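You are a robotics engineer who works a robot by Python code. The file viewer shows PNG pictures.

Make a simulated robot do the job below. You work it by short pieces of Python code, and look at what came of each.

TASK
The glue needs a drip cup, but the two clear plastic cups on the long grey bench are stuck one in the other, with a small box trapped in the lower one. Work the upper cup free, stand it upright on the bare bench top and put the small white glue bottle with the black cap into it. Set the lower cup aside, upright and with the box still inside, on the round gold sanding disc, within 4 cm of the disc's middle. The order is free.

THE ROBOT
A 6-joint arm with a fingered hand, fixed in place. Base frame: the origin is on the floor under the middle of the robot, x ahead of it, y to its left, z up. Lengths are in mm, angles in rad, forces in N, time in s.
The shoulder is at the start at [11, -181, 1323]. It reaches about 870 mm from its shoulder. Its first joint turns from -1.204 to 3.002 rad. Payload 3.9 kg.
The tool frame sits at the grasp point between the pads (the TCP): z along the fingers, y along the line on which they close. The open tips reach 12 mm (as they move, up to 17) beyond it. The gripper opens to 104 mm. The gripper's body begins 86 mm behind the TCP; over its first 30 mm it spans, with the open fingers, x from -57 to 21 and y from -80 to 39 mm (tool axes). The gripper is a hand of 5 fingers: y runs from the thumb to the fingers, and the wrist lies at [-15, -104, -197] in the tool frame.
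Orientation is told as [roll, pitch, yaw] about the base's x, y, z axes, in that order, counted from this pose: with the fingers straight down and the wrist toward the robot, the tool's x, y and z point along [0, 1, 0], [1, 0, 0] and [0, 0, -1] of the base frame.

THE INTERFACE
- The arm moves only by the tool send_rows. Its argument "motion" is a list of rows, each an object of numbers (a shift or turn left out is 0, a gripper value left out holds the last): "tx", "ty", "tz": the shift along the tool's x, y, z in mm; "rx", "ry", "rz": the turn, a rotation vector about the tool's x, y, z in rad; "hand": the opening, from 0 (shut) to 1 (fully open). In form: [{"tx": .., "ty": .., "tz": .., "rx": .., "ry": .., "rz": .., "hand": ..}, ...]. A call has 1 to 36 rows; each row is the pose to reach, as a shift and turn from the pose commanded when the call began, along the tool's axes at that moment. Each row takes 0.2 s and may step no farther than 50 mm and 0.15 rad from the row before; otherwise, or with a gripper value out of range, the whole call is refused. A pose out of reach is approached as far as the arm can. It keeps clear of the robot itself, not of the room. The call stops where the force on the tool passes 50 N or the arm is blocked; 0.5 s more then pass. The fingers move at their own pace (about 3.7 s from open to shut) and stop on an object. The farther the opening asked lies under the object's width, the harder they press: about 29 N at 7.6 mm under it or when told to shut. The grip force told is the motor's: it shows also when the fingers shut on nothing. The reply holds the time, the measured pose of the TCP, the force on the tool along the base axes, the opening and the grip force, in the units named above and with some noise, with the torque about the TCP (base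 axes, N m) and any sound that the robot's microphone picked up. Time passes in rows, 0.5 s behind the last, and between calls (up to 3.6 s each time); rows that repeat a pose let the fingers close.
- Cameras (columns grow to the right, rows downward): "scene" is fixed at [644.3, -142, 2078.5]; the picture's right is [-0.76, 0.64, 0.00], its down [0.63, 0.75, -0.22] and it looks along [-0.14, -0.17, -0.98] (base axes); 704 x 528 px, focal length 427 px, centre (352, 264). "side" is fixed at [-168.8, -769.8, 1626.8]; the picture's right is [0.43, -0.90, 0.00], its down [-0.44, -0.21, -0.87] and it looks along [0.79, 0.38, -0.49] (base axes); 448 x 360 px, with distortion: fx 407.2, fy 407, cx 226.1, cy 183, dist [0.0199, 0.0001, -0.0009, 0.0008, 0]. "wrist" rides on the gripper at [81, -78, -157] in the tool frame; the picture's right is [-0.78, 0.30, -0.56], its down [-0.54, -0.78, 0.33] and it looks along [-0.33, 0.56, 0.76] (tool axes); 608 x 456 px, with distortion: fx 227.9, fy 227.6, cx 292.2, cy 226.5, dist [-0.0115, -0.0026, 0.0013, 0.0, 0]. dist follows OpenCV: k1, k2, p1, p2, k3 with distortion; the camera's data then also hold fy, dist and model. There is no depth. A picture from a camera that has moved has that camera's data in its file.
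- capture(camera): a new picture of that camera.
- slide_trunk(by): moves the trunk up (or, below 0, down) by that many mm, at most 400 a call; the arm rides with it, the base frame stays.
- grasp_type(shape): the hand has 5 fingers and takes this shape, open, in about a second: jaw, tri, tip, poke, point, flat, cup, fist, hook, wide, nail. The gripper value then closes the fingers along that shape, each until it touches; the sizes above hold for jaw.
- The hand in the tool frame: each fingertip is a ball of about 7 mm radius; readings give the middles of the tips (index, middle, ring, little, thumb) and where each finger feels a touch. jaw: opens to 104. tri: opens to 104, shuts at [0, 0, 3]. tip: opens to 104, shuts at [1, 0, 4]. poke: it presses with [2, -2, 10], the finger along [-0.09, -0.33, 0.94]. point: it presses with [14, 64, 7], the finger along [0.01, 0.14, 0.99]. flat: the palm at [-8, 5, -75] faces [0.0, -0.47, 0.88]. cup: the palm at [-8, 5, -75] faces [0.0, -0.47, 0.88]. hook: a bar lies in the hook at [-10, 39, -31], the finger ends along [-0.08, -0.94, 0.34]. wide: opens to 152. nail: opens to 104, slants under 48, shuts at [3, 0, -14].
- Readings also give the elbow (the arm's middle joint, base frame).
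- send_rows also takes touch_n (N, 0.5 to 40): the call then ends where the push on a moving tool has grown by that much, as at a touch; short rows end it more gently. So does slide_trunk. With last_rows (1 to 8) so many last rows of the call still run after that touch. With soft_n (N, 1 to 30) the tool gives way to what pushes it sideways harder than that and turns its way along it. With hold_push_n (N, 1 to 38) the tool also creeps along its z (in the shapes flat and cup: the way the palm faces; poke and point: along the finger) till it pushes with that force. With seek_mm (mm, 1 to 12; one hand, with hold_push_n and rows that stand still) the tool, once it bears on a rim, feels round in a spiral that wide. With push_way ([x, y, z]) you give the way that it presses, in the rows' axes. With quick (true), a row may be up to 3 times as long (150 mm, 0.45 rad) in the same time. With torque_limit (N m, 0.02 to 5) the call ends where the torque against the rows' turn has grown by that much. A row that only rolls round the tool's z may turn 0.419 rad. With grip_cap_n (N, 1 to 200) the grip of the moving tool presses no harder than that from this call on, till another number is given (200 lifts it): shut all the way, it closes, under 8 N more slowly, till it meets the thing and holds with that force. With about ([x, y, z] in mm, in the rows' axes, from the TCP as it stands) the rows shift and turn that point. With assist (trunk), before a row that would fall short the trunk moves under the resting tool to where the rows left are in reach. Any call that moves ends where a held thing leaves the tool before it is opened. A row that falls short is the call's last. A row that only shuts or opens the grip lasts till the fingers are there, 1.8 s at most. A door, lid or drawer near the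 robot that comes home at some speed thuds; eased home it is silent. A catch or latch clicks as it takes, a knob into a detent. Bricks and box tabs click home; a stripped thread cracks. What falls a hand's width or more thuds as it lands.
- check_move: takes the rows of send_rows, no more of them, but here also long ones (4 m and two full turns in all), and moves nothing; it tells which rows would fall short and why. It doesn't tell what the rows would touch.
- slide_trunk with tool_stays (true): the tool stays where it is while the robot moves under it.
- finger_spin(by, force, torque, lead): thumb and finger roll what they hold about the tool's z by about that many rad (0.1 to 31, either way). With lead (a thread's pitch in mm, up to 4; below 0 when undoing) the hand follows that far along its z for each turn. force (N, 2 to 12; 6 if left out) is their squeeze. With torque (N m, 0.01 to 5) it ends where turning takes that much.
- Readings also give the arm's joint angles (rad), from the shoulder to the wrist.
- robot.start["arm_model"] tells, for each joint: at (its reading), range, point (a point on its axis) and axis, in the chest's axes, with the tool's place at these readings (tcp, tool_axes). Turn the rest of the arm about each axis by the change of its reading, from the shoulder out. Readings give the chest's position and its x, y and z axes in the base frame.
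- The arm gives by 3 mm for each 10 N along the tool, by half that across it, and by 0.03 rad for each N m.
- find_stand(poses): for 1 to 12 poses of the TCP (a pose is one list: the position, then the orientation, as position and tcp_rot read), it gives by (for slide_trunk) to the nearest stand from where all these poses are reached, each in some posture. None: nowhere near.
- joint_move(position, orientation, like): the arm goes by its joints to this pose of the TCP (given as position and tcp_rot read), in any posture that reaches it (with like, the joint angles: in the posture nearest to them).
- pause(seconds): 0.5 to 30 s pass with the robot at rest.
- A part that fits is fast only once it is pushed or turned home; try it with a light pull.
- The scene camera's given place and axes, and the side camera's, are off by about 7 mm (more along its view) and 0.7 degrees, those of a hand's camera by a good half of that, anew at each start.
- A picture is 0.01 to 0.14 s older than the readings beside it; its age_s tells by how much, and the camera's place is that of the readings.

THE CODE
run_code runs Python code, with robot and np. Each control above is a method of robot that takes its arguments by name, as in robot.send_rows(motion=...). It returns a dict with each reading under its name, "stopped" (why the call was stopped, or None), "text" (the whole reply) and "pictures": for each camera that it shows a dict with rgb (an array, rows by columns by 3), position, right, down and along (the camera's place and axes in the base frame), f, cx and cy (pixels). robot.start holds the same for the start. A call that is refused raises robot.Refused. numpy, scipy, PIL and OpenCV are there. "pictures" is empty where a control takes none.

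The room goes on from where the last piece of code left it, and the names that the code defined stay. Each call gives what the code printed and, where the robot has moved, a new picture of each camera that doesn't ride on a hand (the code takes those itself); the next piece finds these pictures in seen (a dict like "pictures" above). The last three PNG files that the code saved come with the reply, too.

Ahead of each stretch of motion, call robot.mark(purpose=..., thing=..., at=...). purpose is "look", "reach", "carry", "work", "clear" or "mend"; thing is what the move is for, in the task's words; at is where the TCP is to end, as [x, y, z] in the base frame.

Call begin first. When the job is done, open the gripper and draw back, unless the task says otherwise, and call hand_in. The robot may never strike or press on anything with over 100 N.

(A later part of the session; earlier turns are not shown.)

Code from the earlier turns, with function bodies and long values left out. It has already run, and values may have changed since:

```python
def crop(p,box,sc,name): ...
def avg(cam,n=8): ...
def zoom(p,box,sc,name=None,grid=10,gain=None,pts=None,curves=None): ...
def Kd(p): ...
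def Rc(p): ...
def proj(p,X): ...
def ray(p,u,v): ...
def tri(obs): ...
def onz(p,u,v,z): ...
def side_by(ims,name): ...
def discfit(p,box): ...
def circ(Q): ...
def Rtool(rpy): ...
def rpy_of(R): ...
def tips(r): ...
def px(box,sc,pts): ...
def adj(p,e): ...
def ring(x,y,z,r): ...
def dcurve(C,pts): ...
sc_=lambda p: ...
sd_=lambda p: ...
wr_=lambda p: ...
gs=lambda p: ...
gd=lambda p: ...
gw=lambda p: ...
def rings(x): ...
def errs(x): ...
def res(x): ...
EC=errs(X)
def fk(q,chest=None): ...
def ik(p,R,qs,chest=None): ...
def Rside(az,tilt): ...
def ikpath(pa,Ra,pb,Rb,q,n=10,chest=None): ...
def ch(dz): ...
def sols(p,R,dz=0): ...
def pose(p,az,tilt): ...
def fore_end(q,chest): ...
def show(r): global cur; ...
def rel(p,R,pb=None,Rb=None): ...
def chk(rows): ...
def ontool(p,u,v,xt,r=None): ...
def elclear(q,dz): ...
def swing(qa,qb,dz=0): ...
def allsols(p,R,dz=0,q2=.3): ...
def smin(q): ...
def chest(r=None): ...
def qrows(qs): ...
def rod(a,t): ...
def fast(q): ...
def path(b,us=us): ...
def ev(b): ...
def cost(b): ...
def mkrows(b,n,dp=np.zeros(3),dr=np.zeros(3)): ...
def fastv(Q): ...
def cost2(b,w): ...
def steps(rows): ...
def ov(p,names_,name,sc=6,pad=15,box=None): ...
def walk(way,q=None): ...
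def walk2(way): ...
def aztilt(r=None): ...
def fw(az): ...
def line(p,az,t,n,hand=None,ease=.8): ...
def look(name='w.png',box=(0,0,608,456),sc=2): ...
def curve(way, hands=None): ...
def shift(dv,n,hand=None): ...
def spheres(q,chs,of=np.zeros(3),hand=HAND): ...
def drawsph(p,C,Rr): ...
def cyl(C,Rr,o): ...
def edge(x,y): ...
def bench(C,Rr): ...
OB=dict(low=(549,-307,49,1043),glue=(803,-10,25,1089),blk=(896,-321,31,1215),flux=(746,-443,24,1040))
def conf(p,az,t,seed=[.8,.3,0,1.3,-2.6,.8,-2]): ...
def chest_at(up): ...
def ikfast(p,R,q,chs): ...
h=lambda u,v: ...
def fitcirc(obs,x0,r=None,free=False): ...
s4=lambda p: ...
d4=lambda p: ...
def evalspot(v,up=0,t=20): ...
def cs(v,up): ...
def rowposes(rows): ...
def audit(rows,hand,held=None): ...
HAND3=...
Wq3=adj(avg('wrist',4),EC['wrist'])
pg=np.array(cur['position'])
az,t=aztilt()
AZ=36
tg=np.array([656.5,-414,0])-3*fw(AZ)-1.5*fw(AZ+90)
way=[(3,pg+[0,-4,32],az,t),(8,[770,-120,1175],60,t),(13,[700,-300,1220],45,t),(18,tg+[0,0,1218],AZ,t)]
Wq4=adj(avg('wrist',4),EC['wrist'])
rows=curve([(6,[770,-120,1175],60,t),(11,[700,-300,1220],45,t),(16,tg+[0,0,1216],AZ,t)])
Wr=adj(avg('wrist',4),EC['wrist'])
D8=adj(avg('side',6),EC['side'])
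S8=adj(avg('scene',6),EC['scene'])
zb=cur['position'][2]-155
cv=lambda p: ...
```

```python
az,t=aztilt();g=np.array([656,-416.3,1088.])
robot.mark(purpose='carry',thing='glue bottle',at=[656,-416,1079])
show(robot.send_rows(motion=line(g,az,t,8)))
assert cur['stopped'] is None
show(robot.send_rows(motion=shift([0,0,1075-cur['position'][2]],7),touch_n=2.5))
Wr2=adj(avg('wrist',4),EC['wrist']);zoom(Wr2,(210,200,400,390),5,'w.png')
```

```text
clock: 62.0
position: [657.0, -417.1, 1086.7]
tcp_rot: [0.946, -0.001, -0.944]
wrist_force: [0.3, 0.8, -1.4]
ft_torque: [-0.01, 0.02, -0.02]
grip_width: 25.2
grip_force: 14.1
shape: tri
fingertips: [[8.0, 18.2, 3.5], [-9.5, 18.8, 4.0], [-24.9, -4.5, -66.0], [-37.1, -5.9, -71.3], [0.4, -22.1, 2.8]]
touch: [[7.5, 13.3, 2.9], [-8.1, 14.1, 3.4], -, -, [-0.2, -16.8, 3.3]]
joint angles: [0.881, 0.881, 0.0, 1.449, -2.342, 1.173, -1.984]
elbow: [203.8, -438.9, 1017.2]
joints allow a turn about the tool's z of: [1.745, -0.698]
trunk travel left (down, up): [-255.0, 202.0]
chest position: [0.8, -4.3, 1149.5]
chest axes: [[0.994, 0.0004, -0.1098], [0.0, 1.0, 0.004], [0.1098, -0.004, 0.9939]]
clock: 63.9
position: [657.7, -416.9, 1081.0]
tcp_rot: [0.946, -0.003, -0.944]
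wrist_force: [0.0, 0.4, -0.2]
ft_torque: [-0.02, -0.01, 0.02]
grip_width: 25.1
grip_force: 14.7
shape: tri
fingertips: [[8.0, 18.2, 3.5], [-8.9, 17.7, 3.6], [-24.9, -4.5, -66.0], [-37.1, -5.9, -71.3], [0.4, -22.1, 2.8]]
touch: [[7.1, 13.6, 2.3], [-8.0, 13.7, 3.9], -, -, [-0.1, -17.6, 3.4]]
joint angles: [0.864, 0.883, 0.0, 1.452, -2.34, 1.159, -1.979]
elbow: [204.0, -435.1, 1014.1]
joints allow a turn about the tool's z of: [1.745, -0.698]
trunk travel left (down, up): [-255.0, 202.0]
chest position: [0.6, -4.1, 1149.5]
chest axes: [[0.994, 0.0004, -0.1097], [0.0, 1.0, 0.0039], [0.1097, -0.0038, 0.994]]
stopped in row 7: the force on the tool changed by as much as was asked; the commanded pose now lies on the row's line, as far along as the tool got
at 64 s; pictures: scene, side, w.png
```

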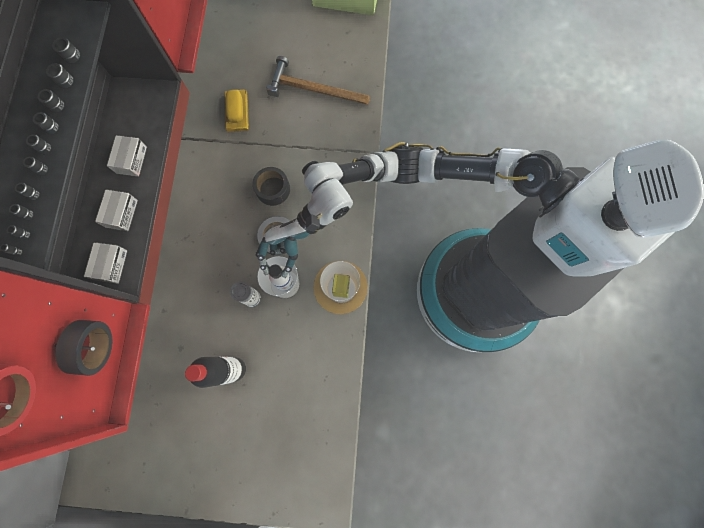

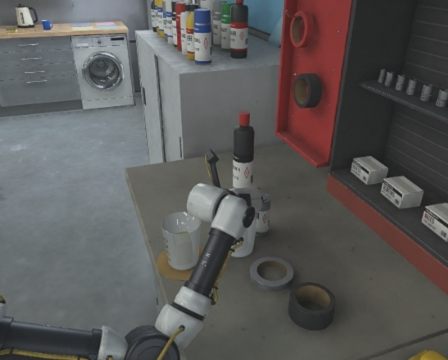

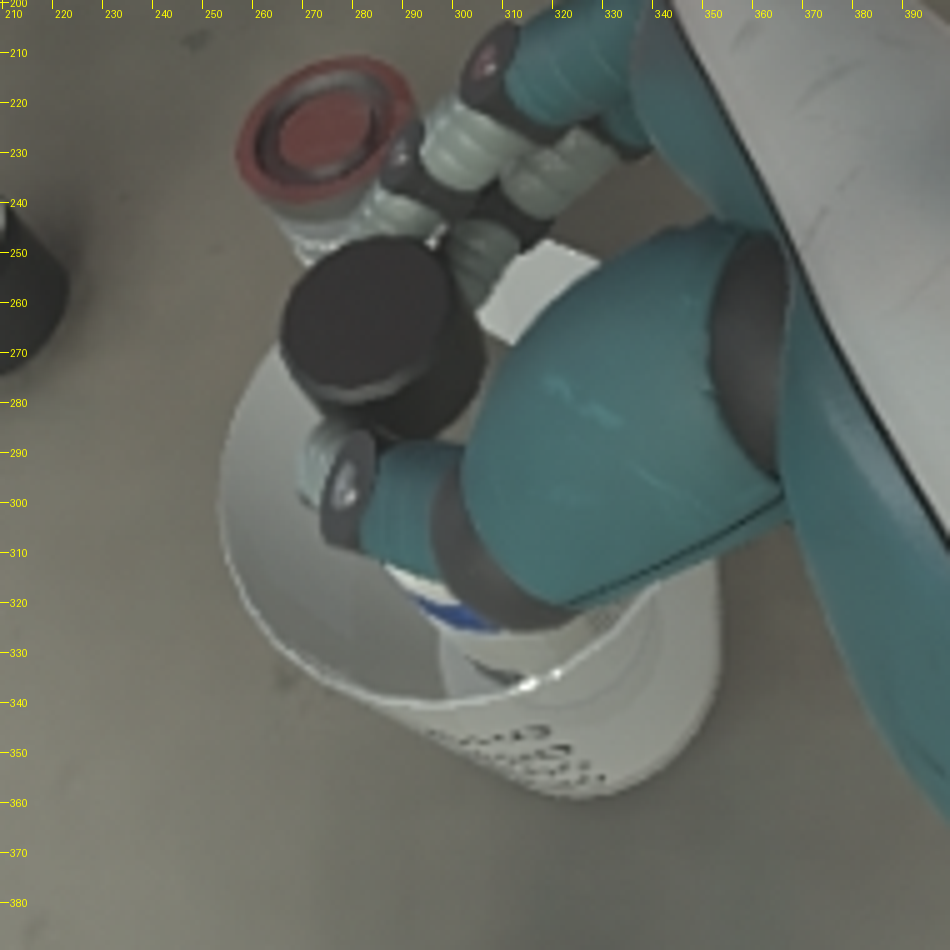

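```python
pg=np.array(cur['position']);az,t=aztilt();end=pg-75*fw(az)+[0,0,165]
robot.mark(purpose='clear',thing='glue bottle',at=end.round().tolist())
rows=line(end,az,t,8,hand=1.0);rows[0]['hand']=rows[1]['hand']=.6
rows=[dict(tx=0,ty=0,tz=0,rx=0,ry=0,rz=0,hand=.55)]+rows
c=chk(rows);print(steps(rows),c);assert c.startswith('every')
show(robot.send_rows(motion=rows))
Wf=adj(avg('wrist',6),EC['wrist']);Df=adj(avg('side',8),EC['side']);Sf=adj(avg('scene',8),EC['scene'])
zoom(Wf,(0,0,608,456),2,'w.png',grid=50);zoom(Df,(140,160,300,300),7,'d.png')
zoom(Sf,(220,235,380,325),8,'s.png',curves=[proj(Sf,ring(546.3,-307.8,923,74)[::6]),proj(Sf,ring(549,-305,1043,48.5)[::8]),proj(Sf,ring(656.5,-414,1041,48.5)[::8])])
```

```text
(np.float64(39.0), np.float64(0.001)) every row is in reach
clock: 66.9
position: [596.3, -462.1, 1245.8]
tcp_rot: [0.946, 0.002, -0.952]
wrist_force: [-0.6, 0.2, -0.6]
ft_torque: [0.01, 0.0, -0.03]
grip_width: 96.8
grip_force: 0.1
shape: tri
fingertips: [[9.1, 57.1, 3.0], [-9.3, 59.1, 3.4], [-25.4, -7.7, -55.2], [-35.4, -8.9, -62.1], [-0.1, -60.4, 0.8]]
joint angles: [1.278, 0.965, 0.0, 1.361, -2.293, 1.518, -2.089]
elbow: [224.1, -451.9, 1104.2]
joints allow a turn about the tool's z of: [0.698, -0.698]
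trunk travel left (down, up): [-255.0, 202.0]
chest position: [0.1, -5.2, 1151.0]
chest axes: [[0.994, 0.0004, -0.1093], [0.0, 1.0, 0.004], [0.1093, -0.004, 0.994]]
at 70 s; pictures: scene, side, w.png, d.png, s.png
```

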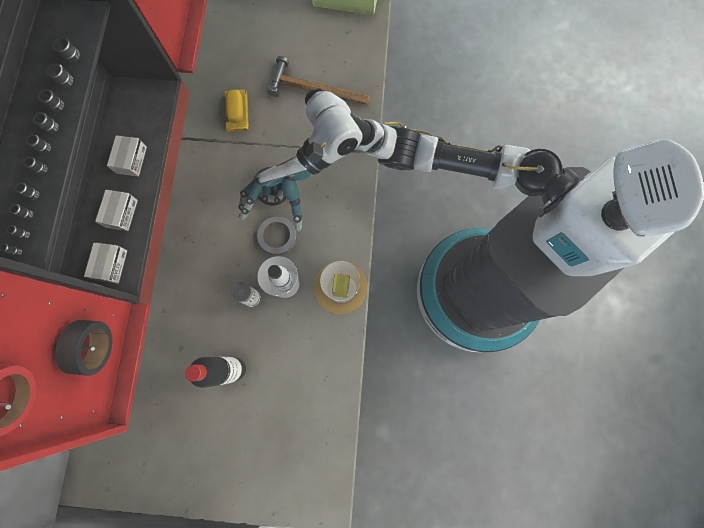

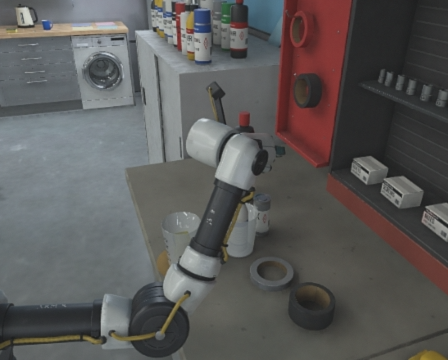

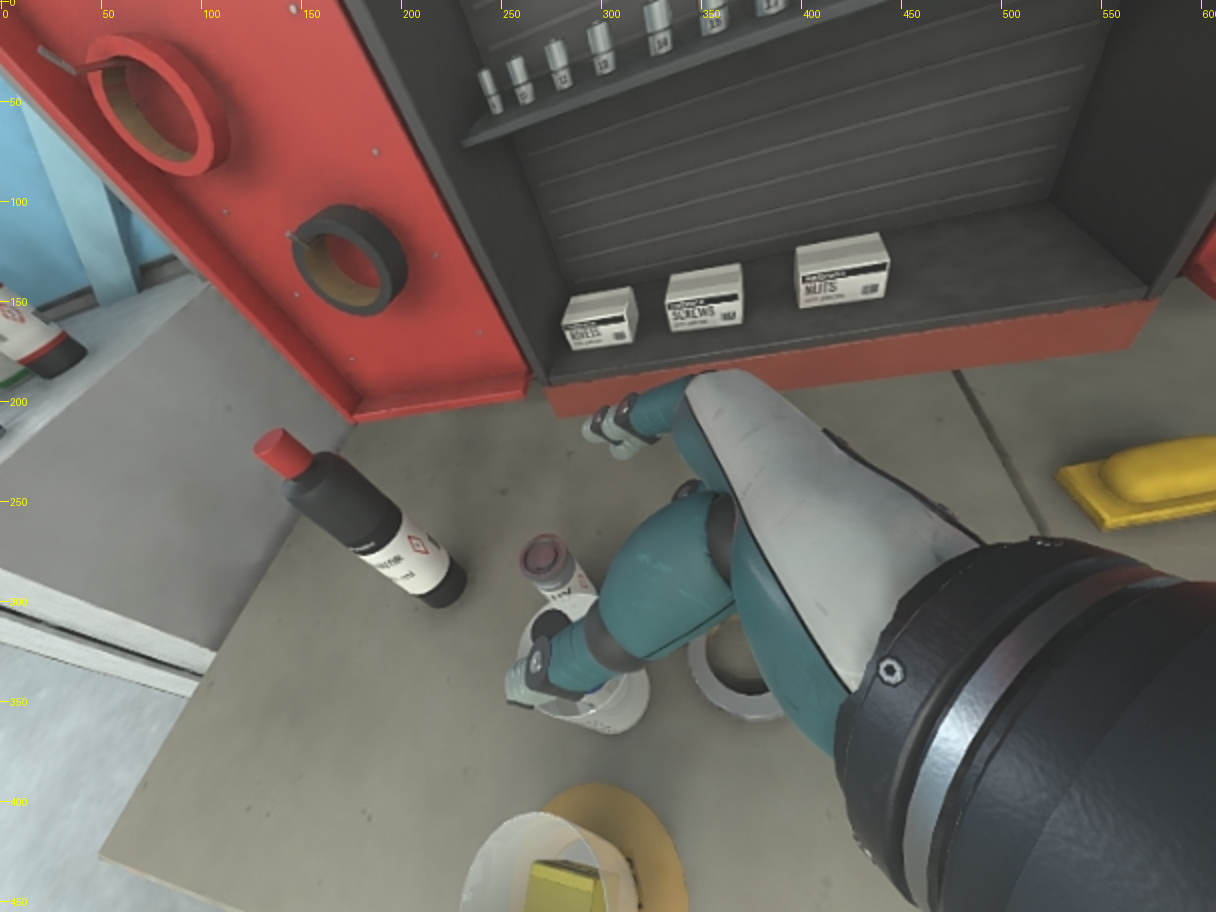

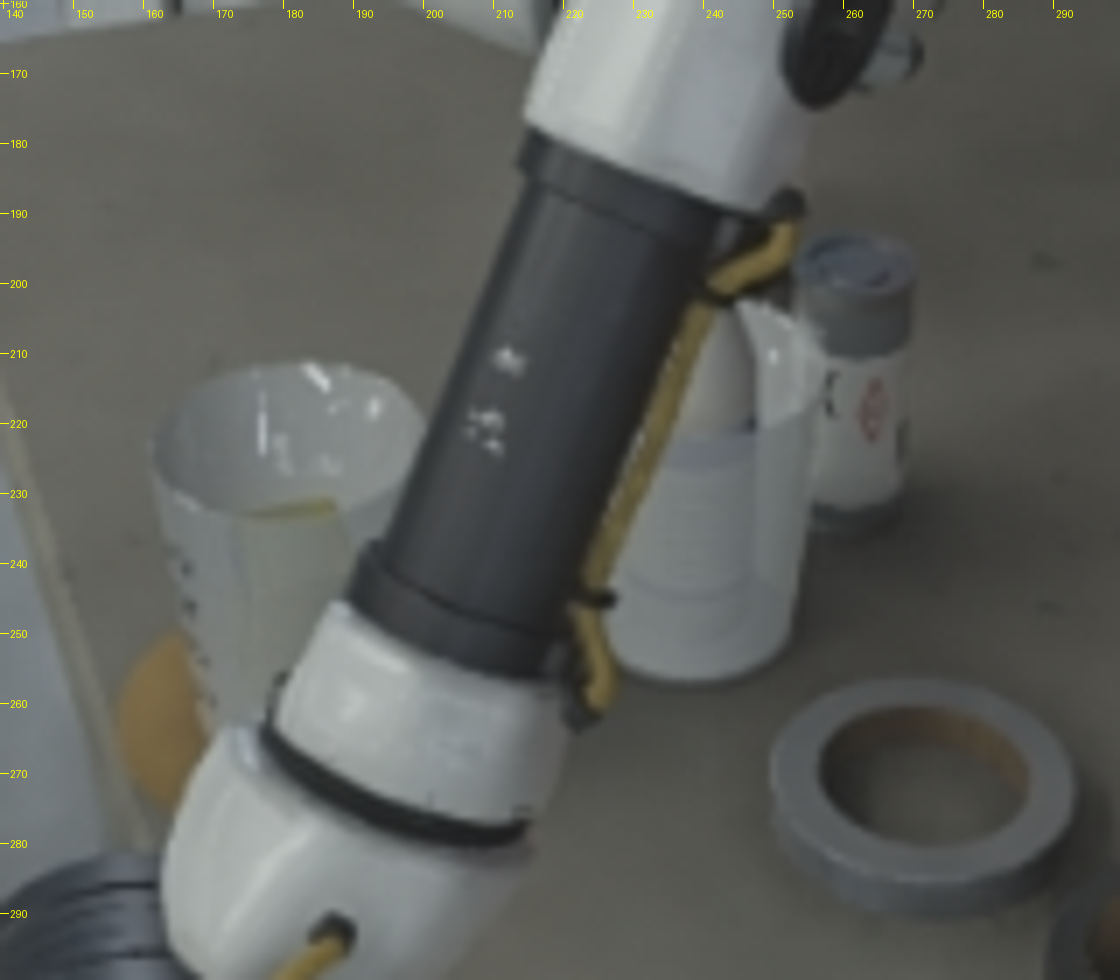

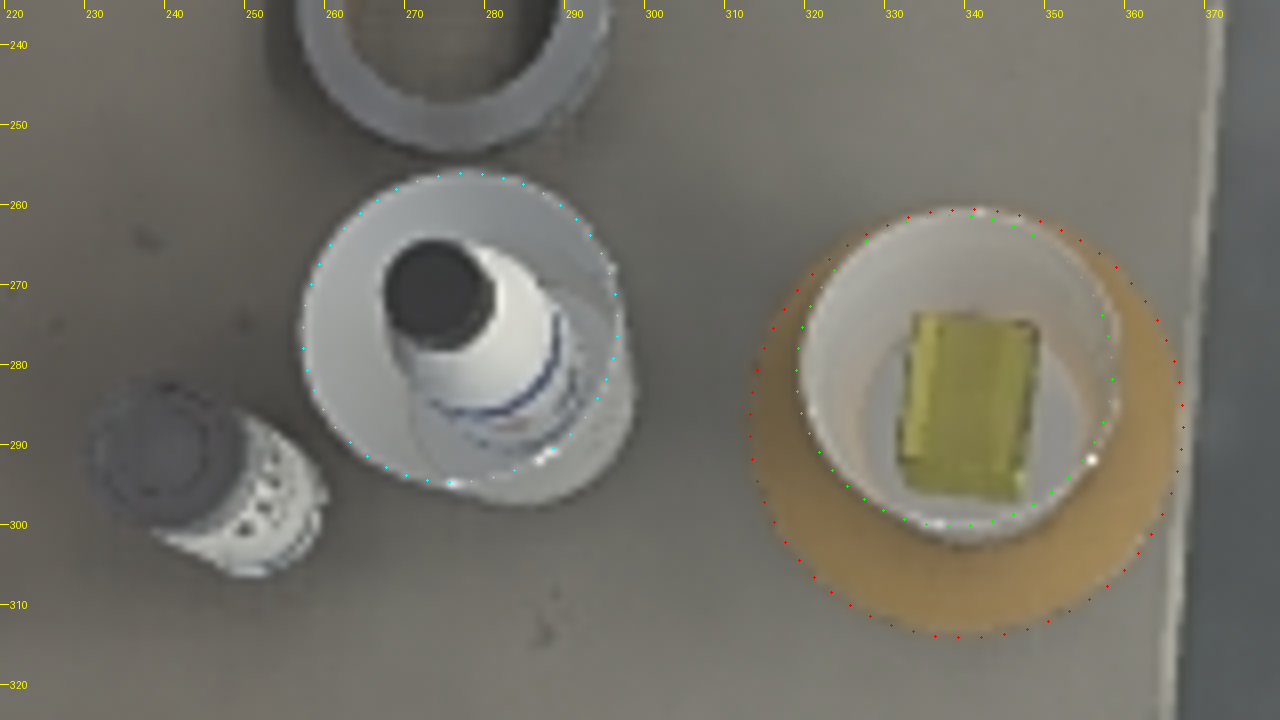

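Request:
hand_in()

```text
Handed in.
```

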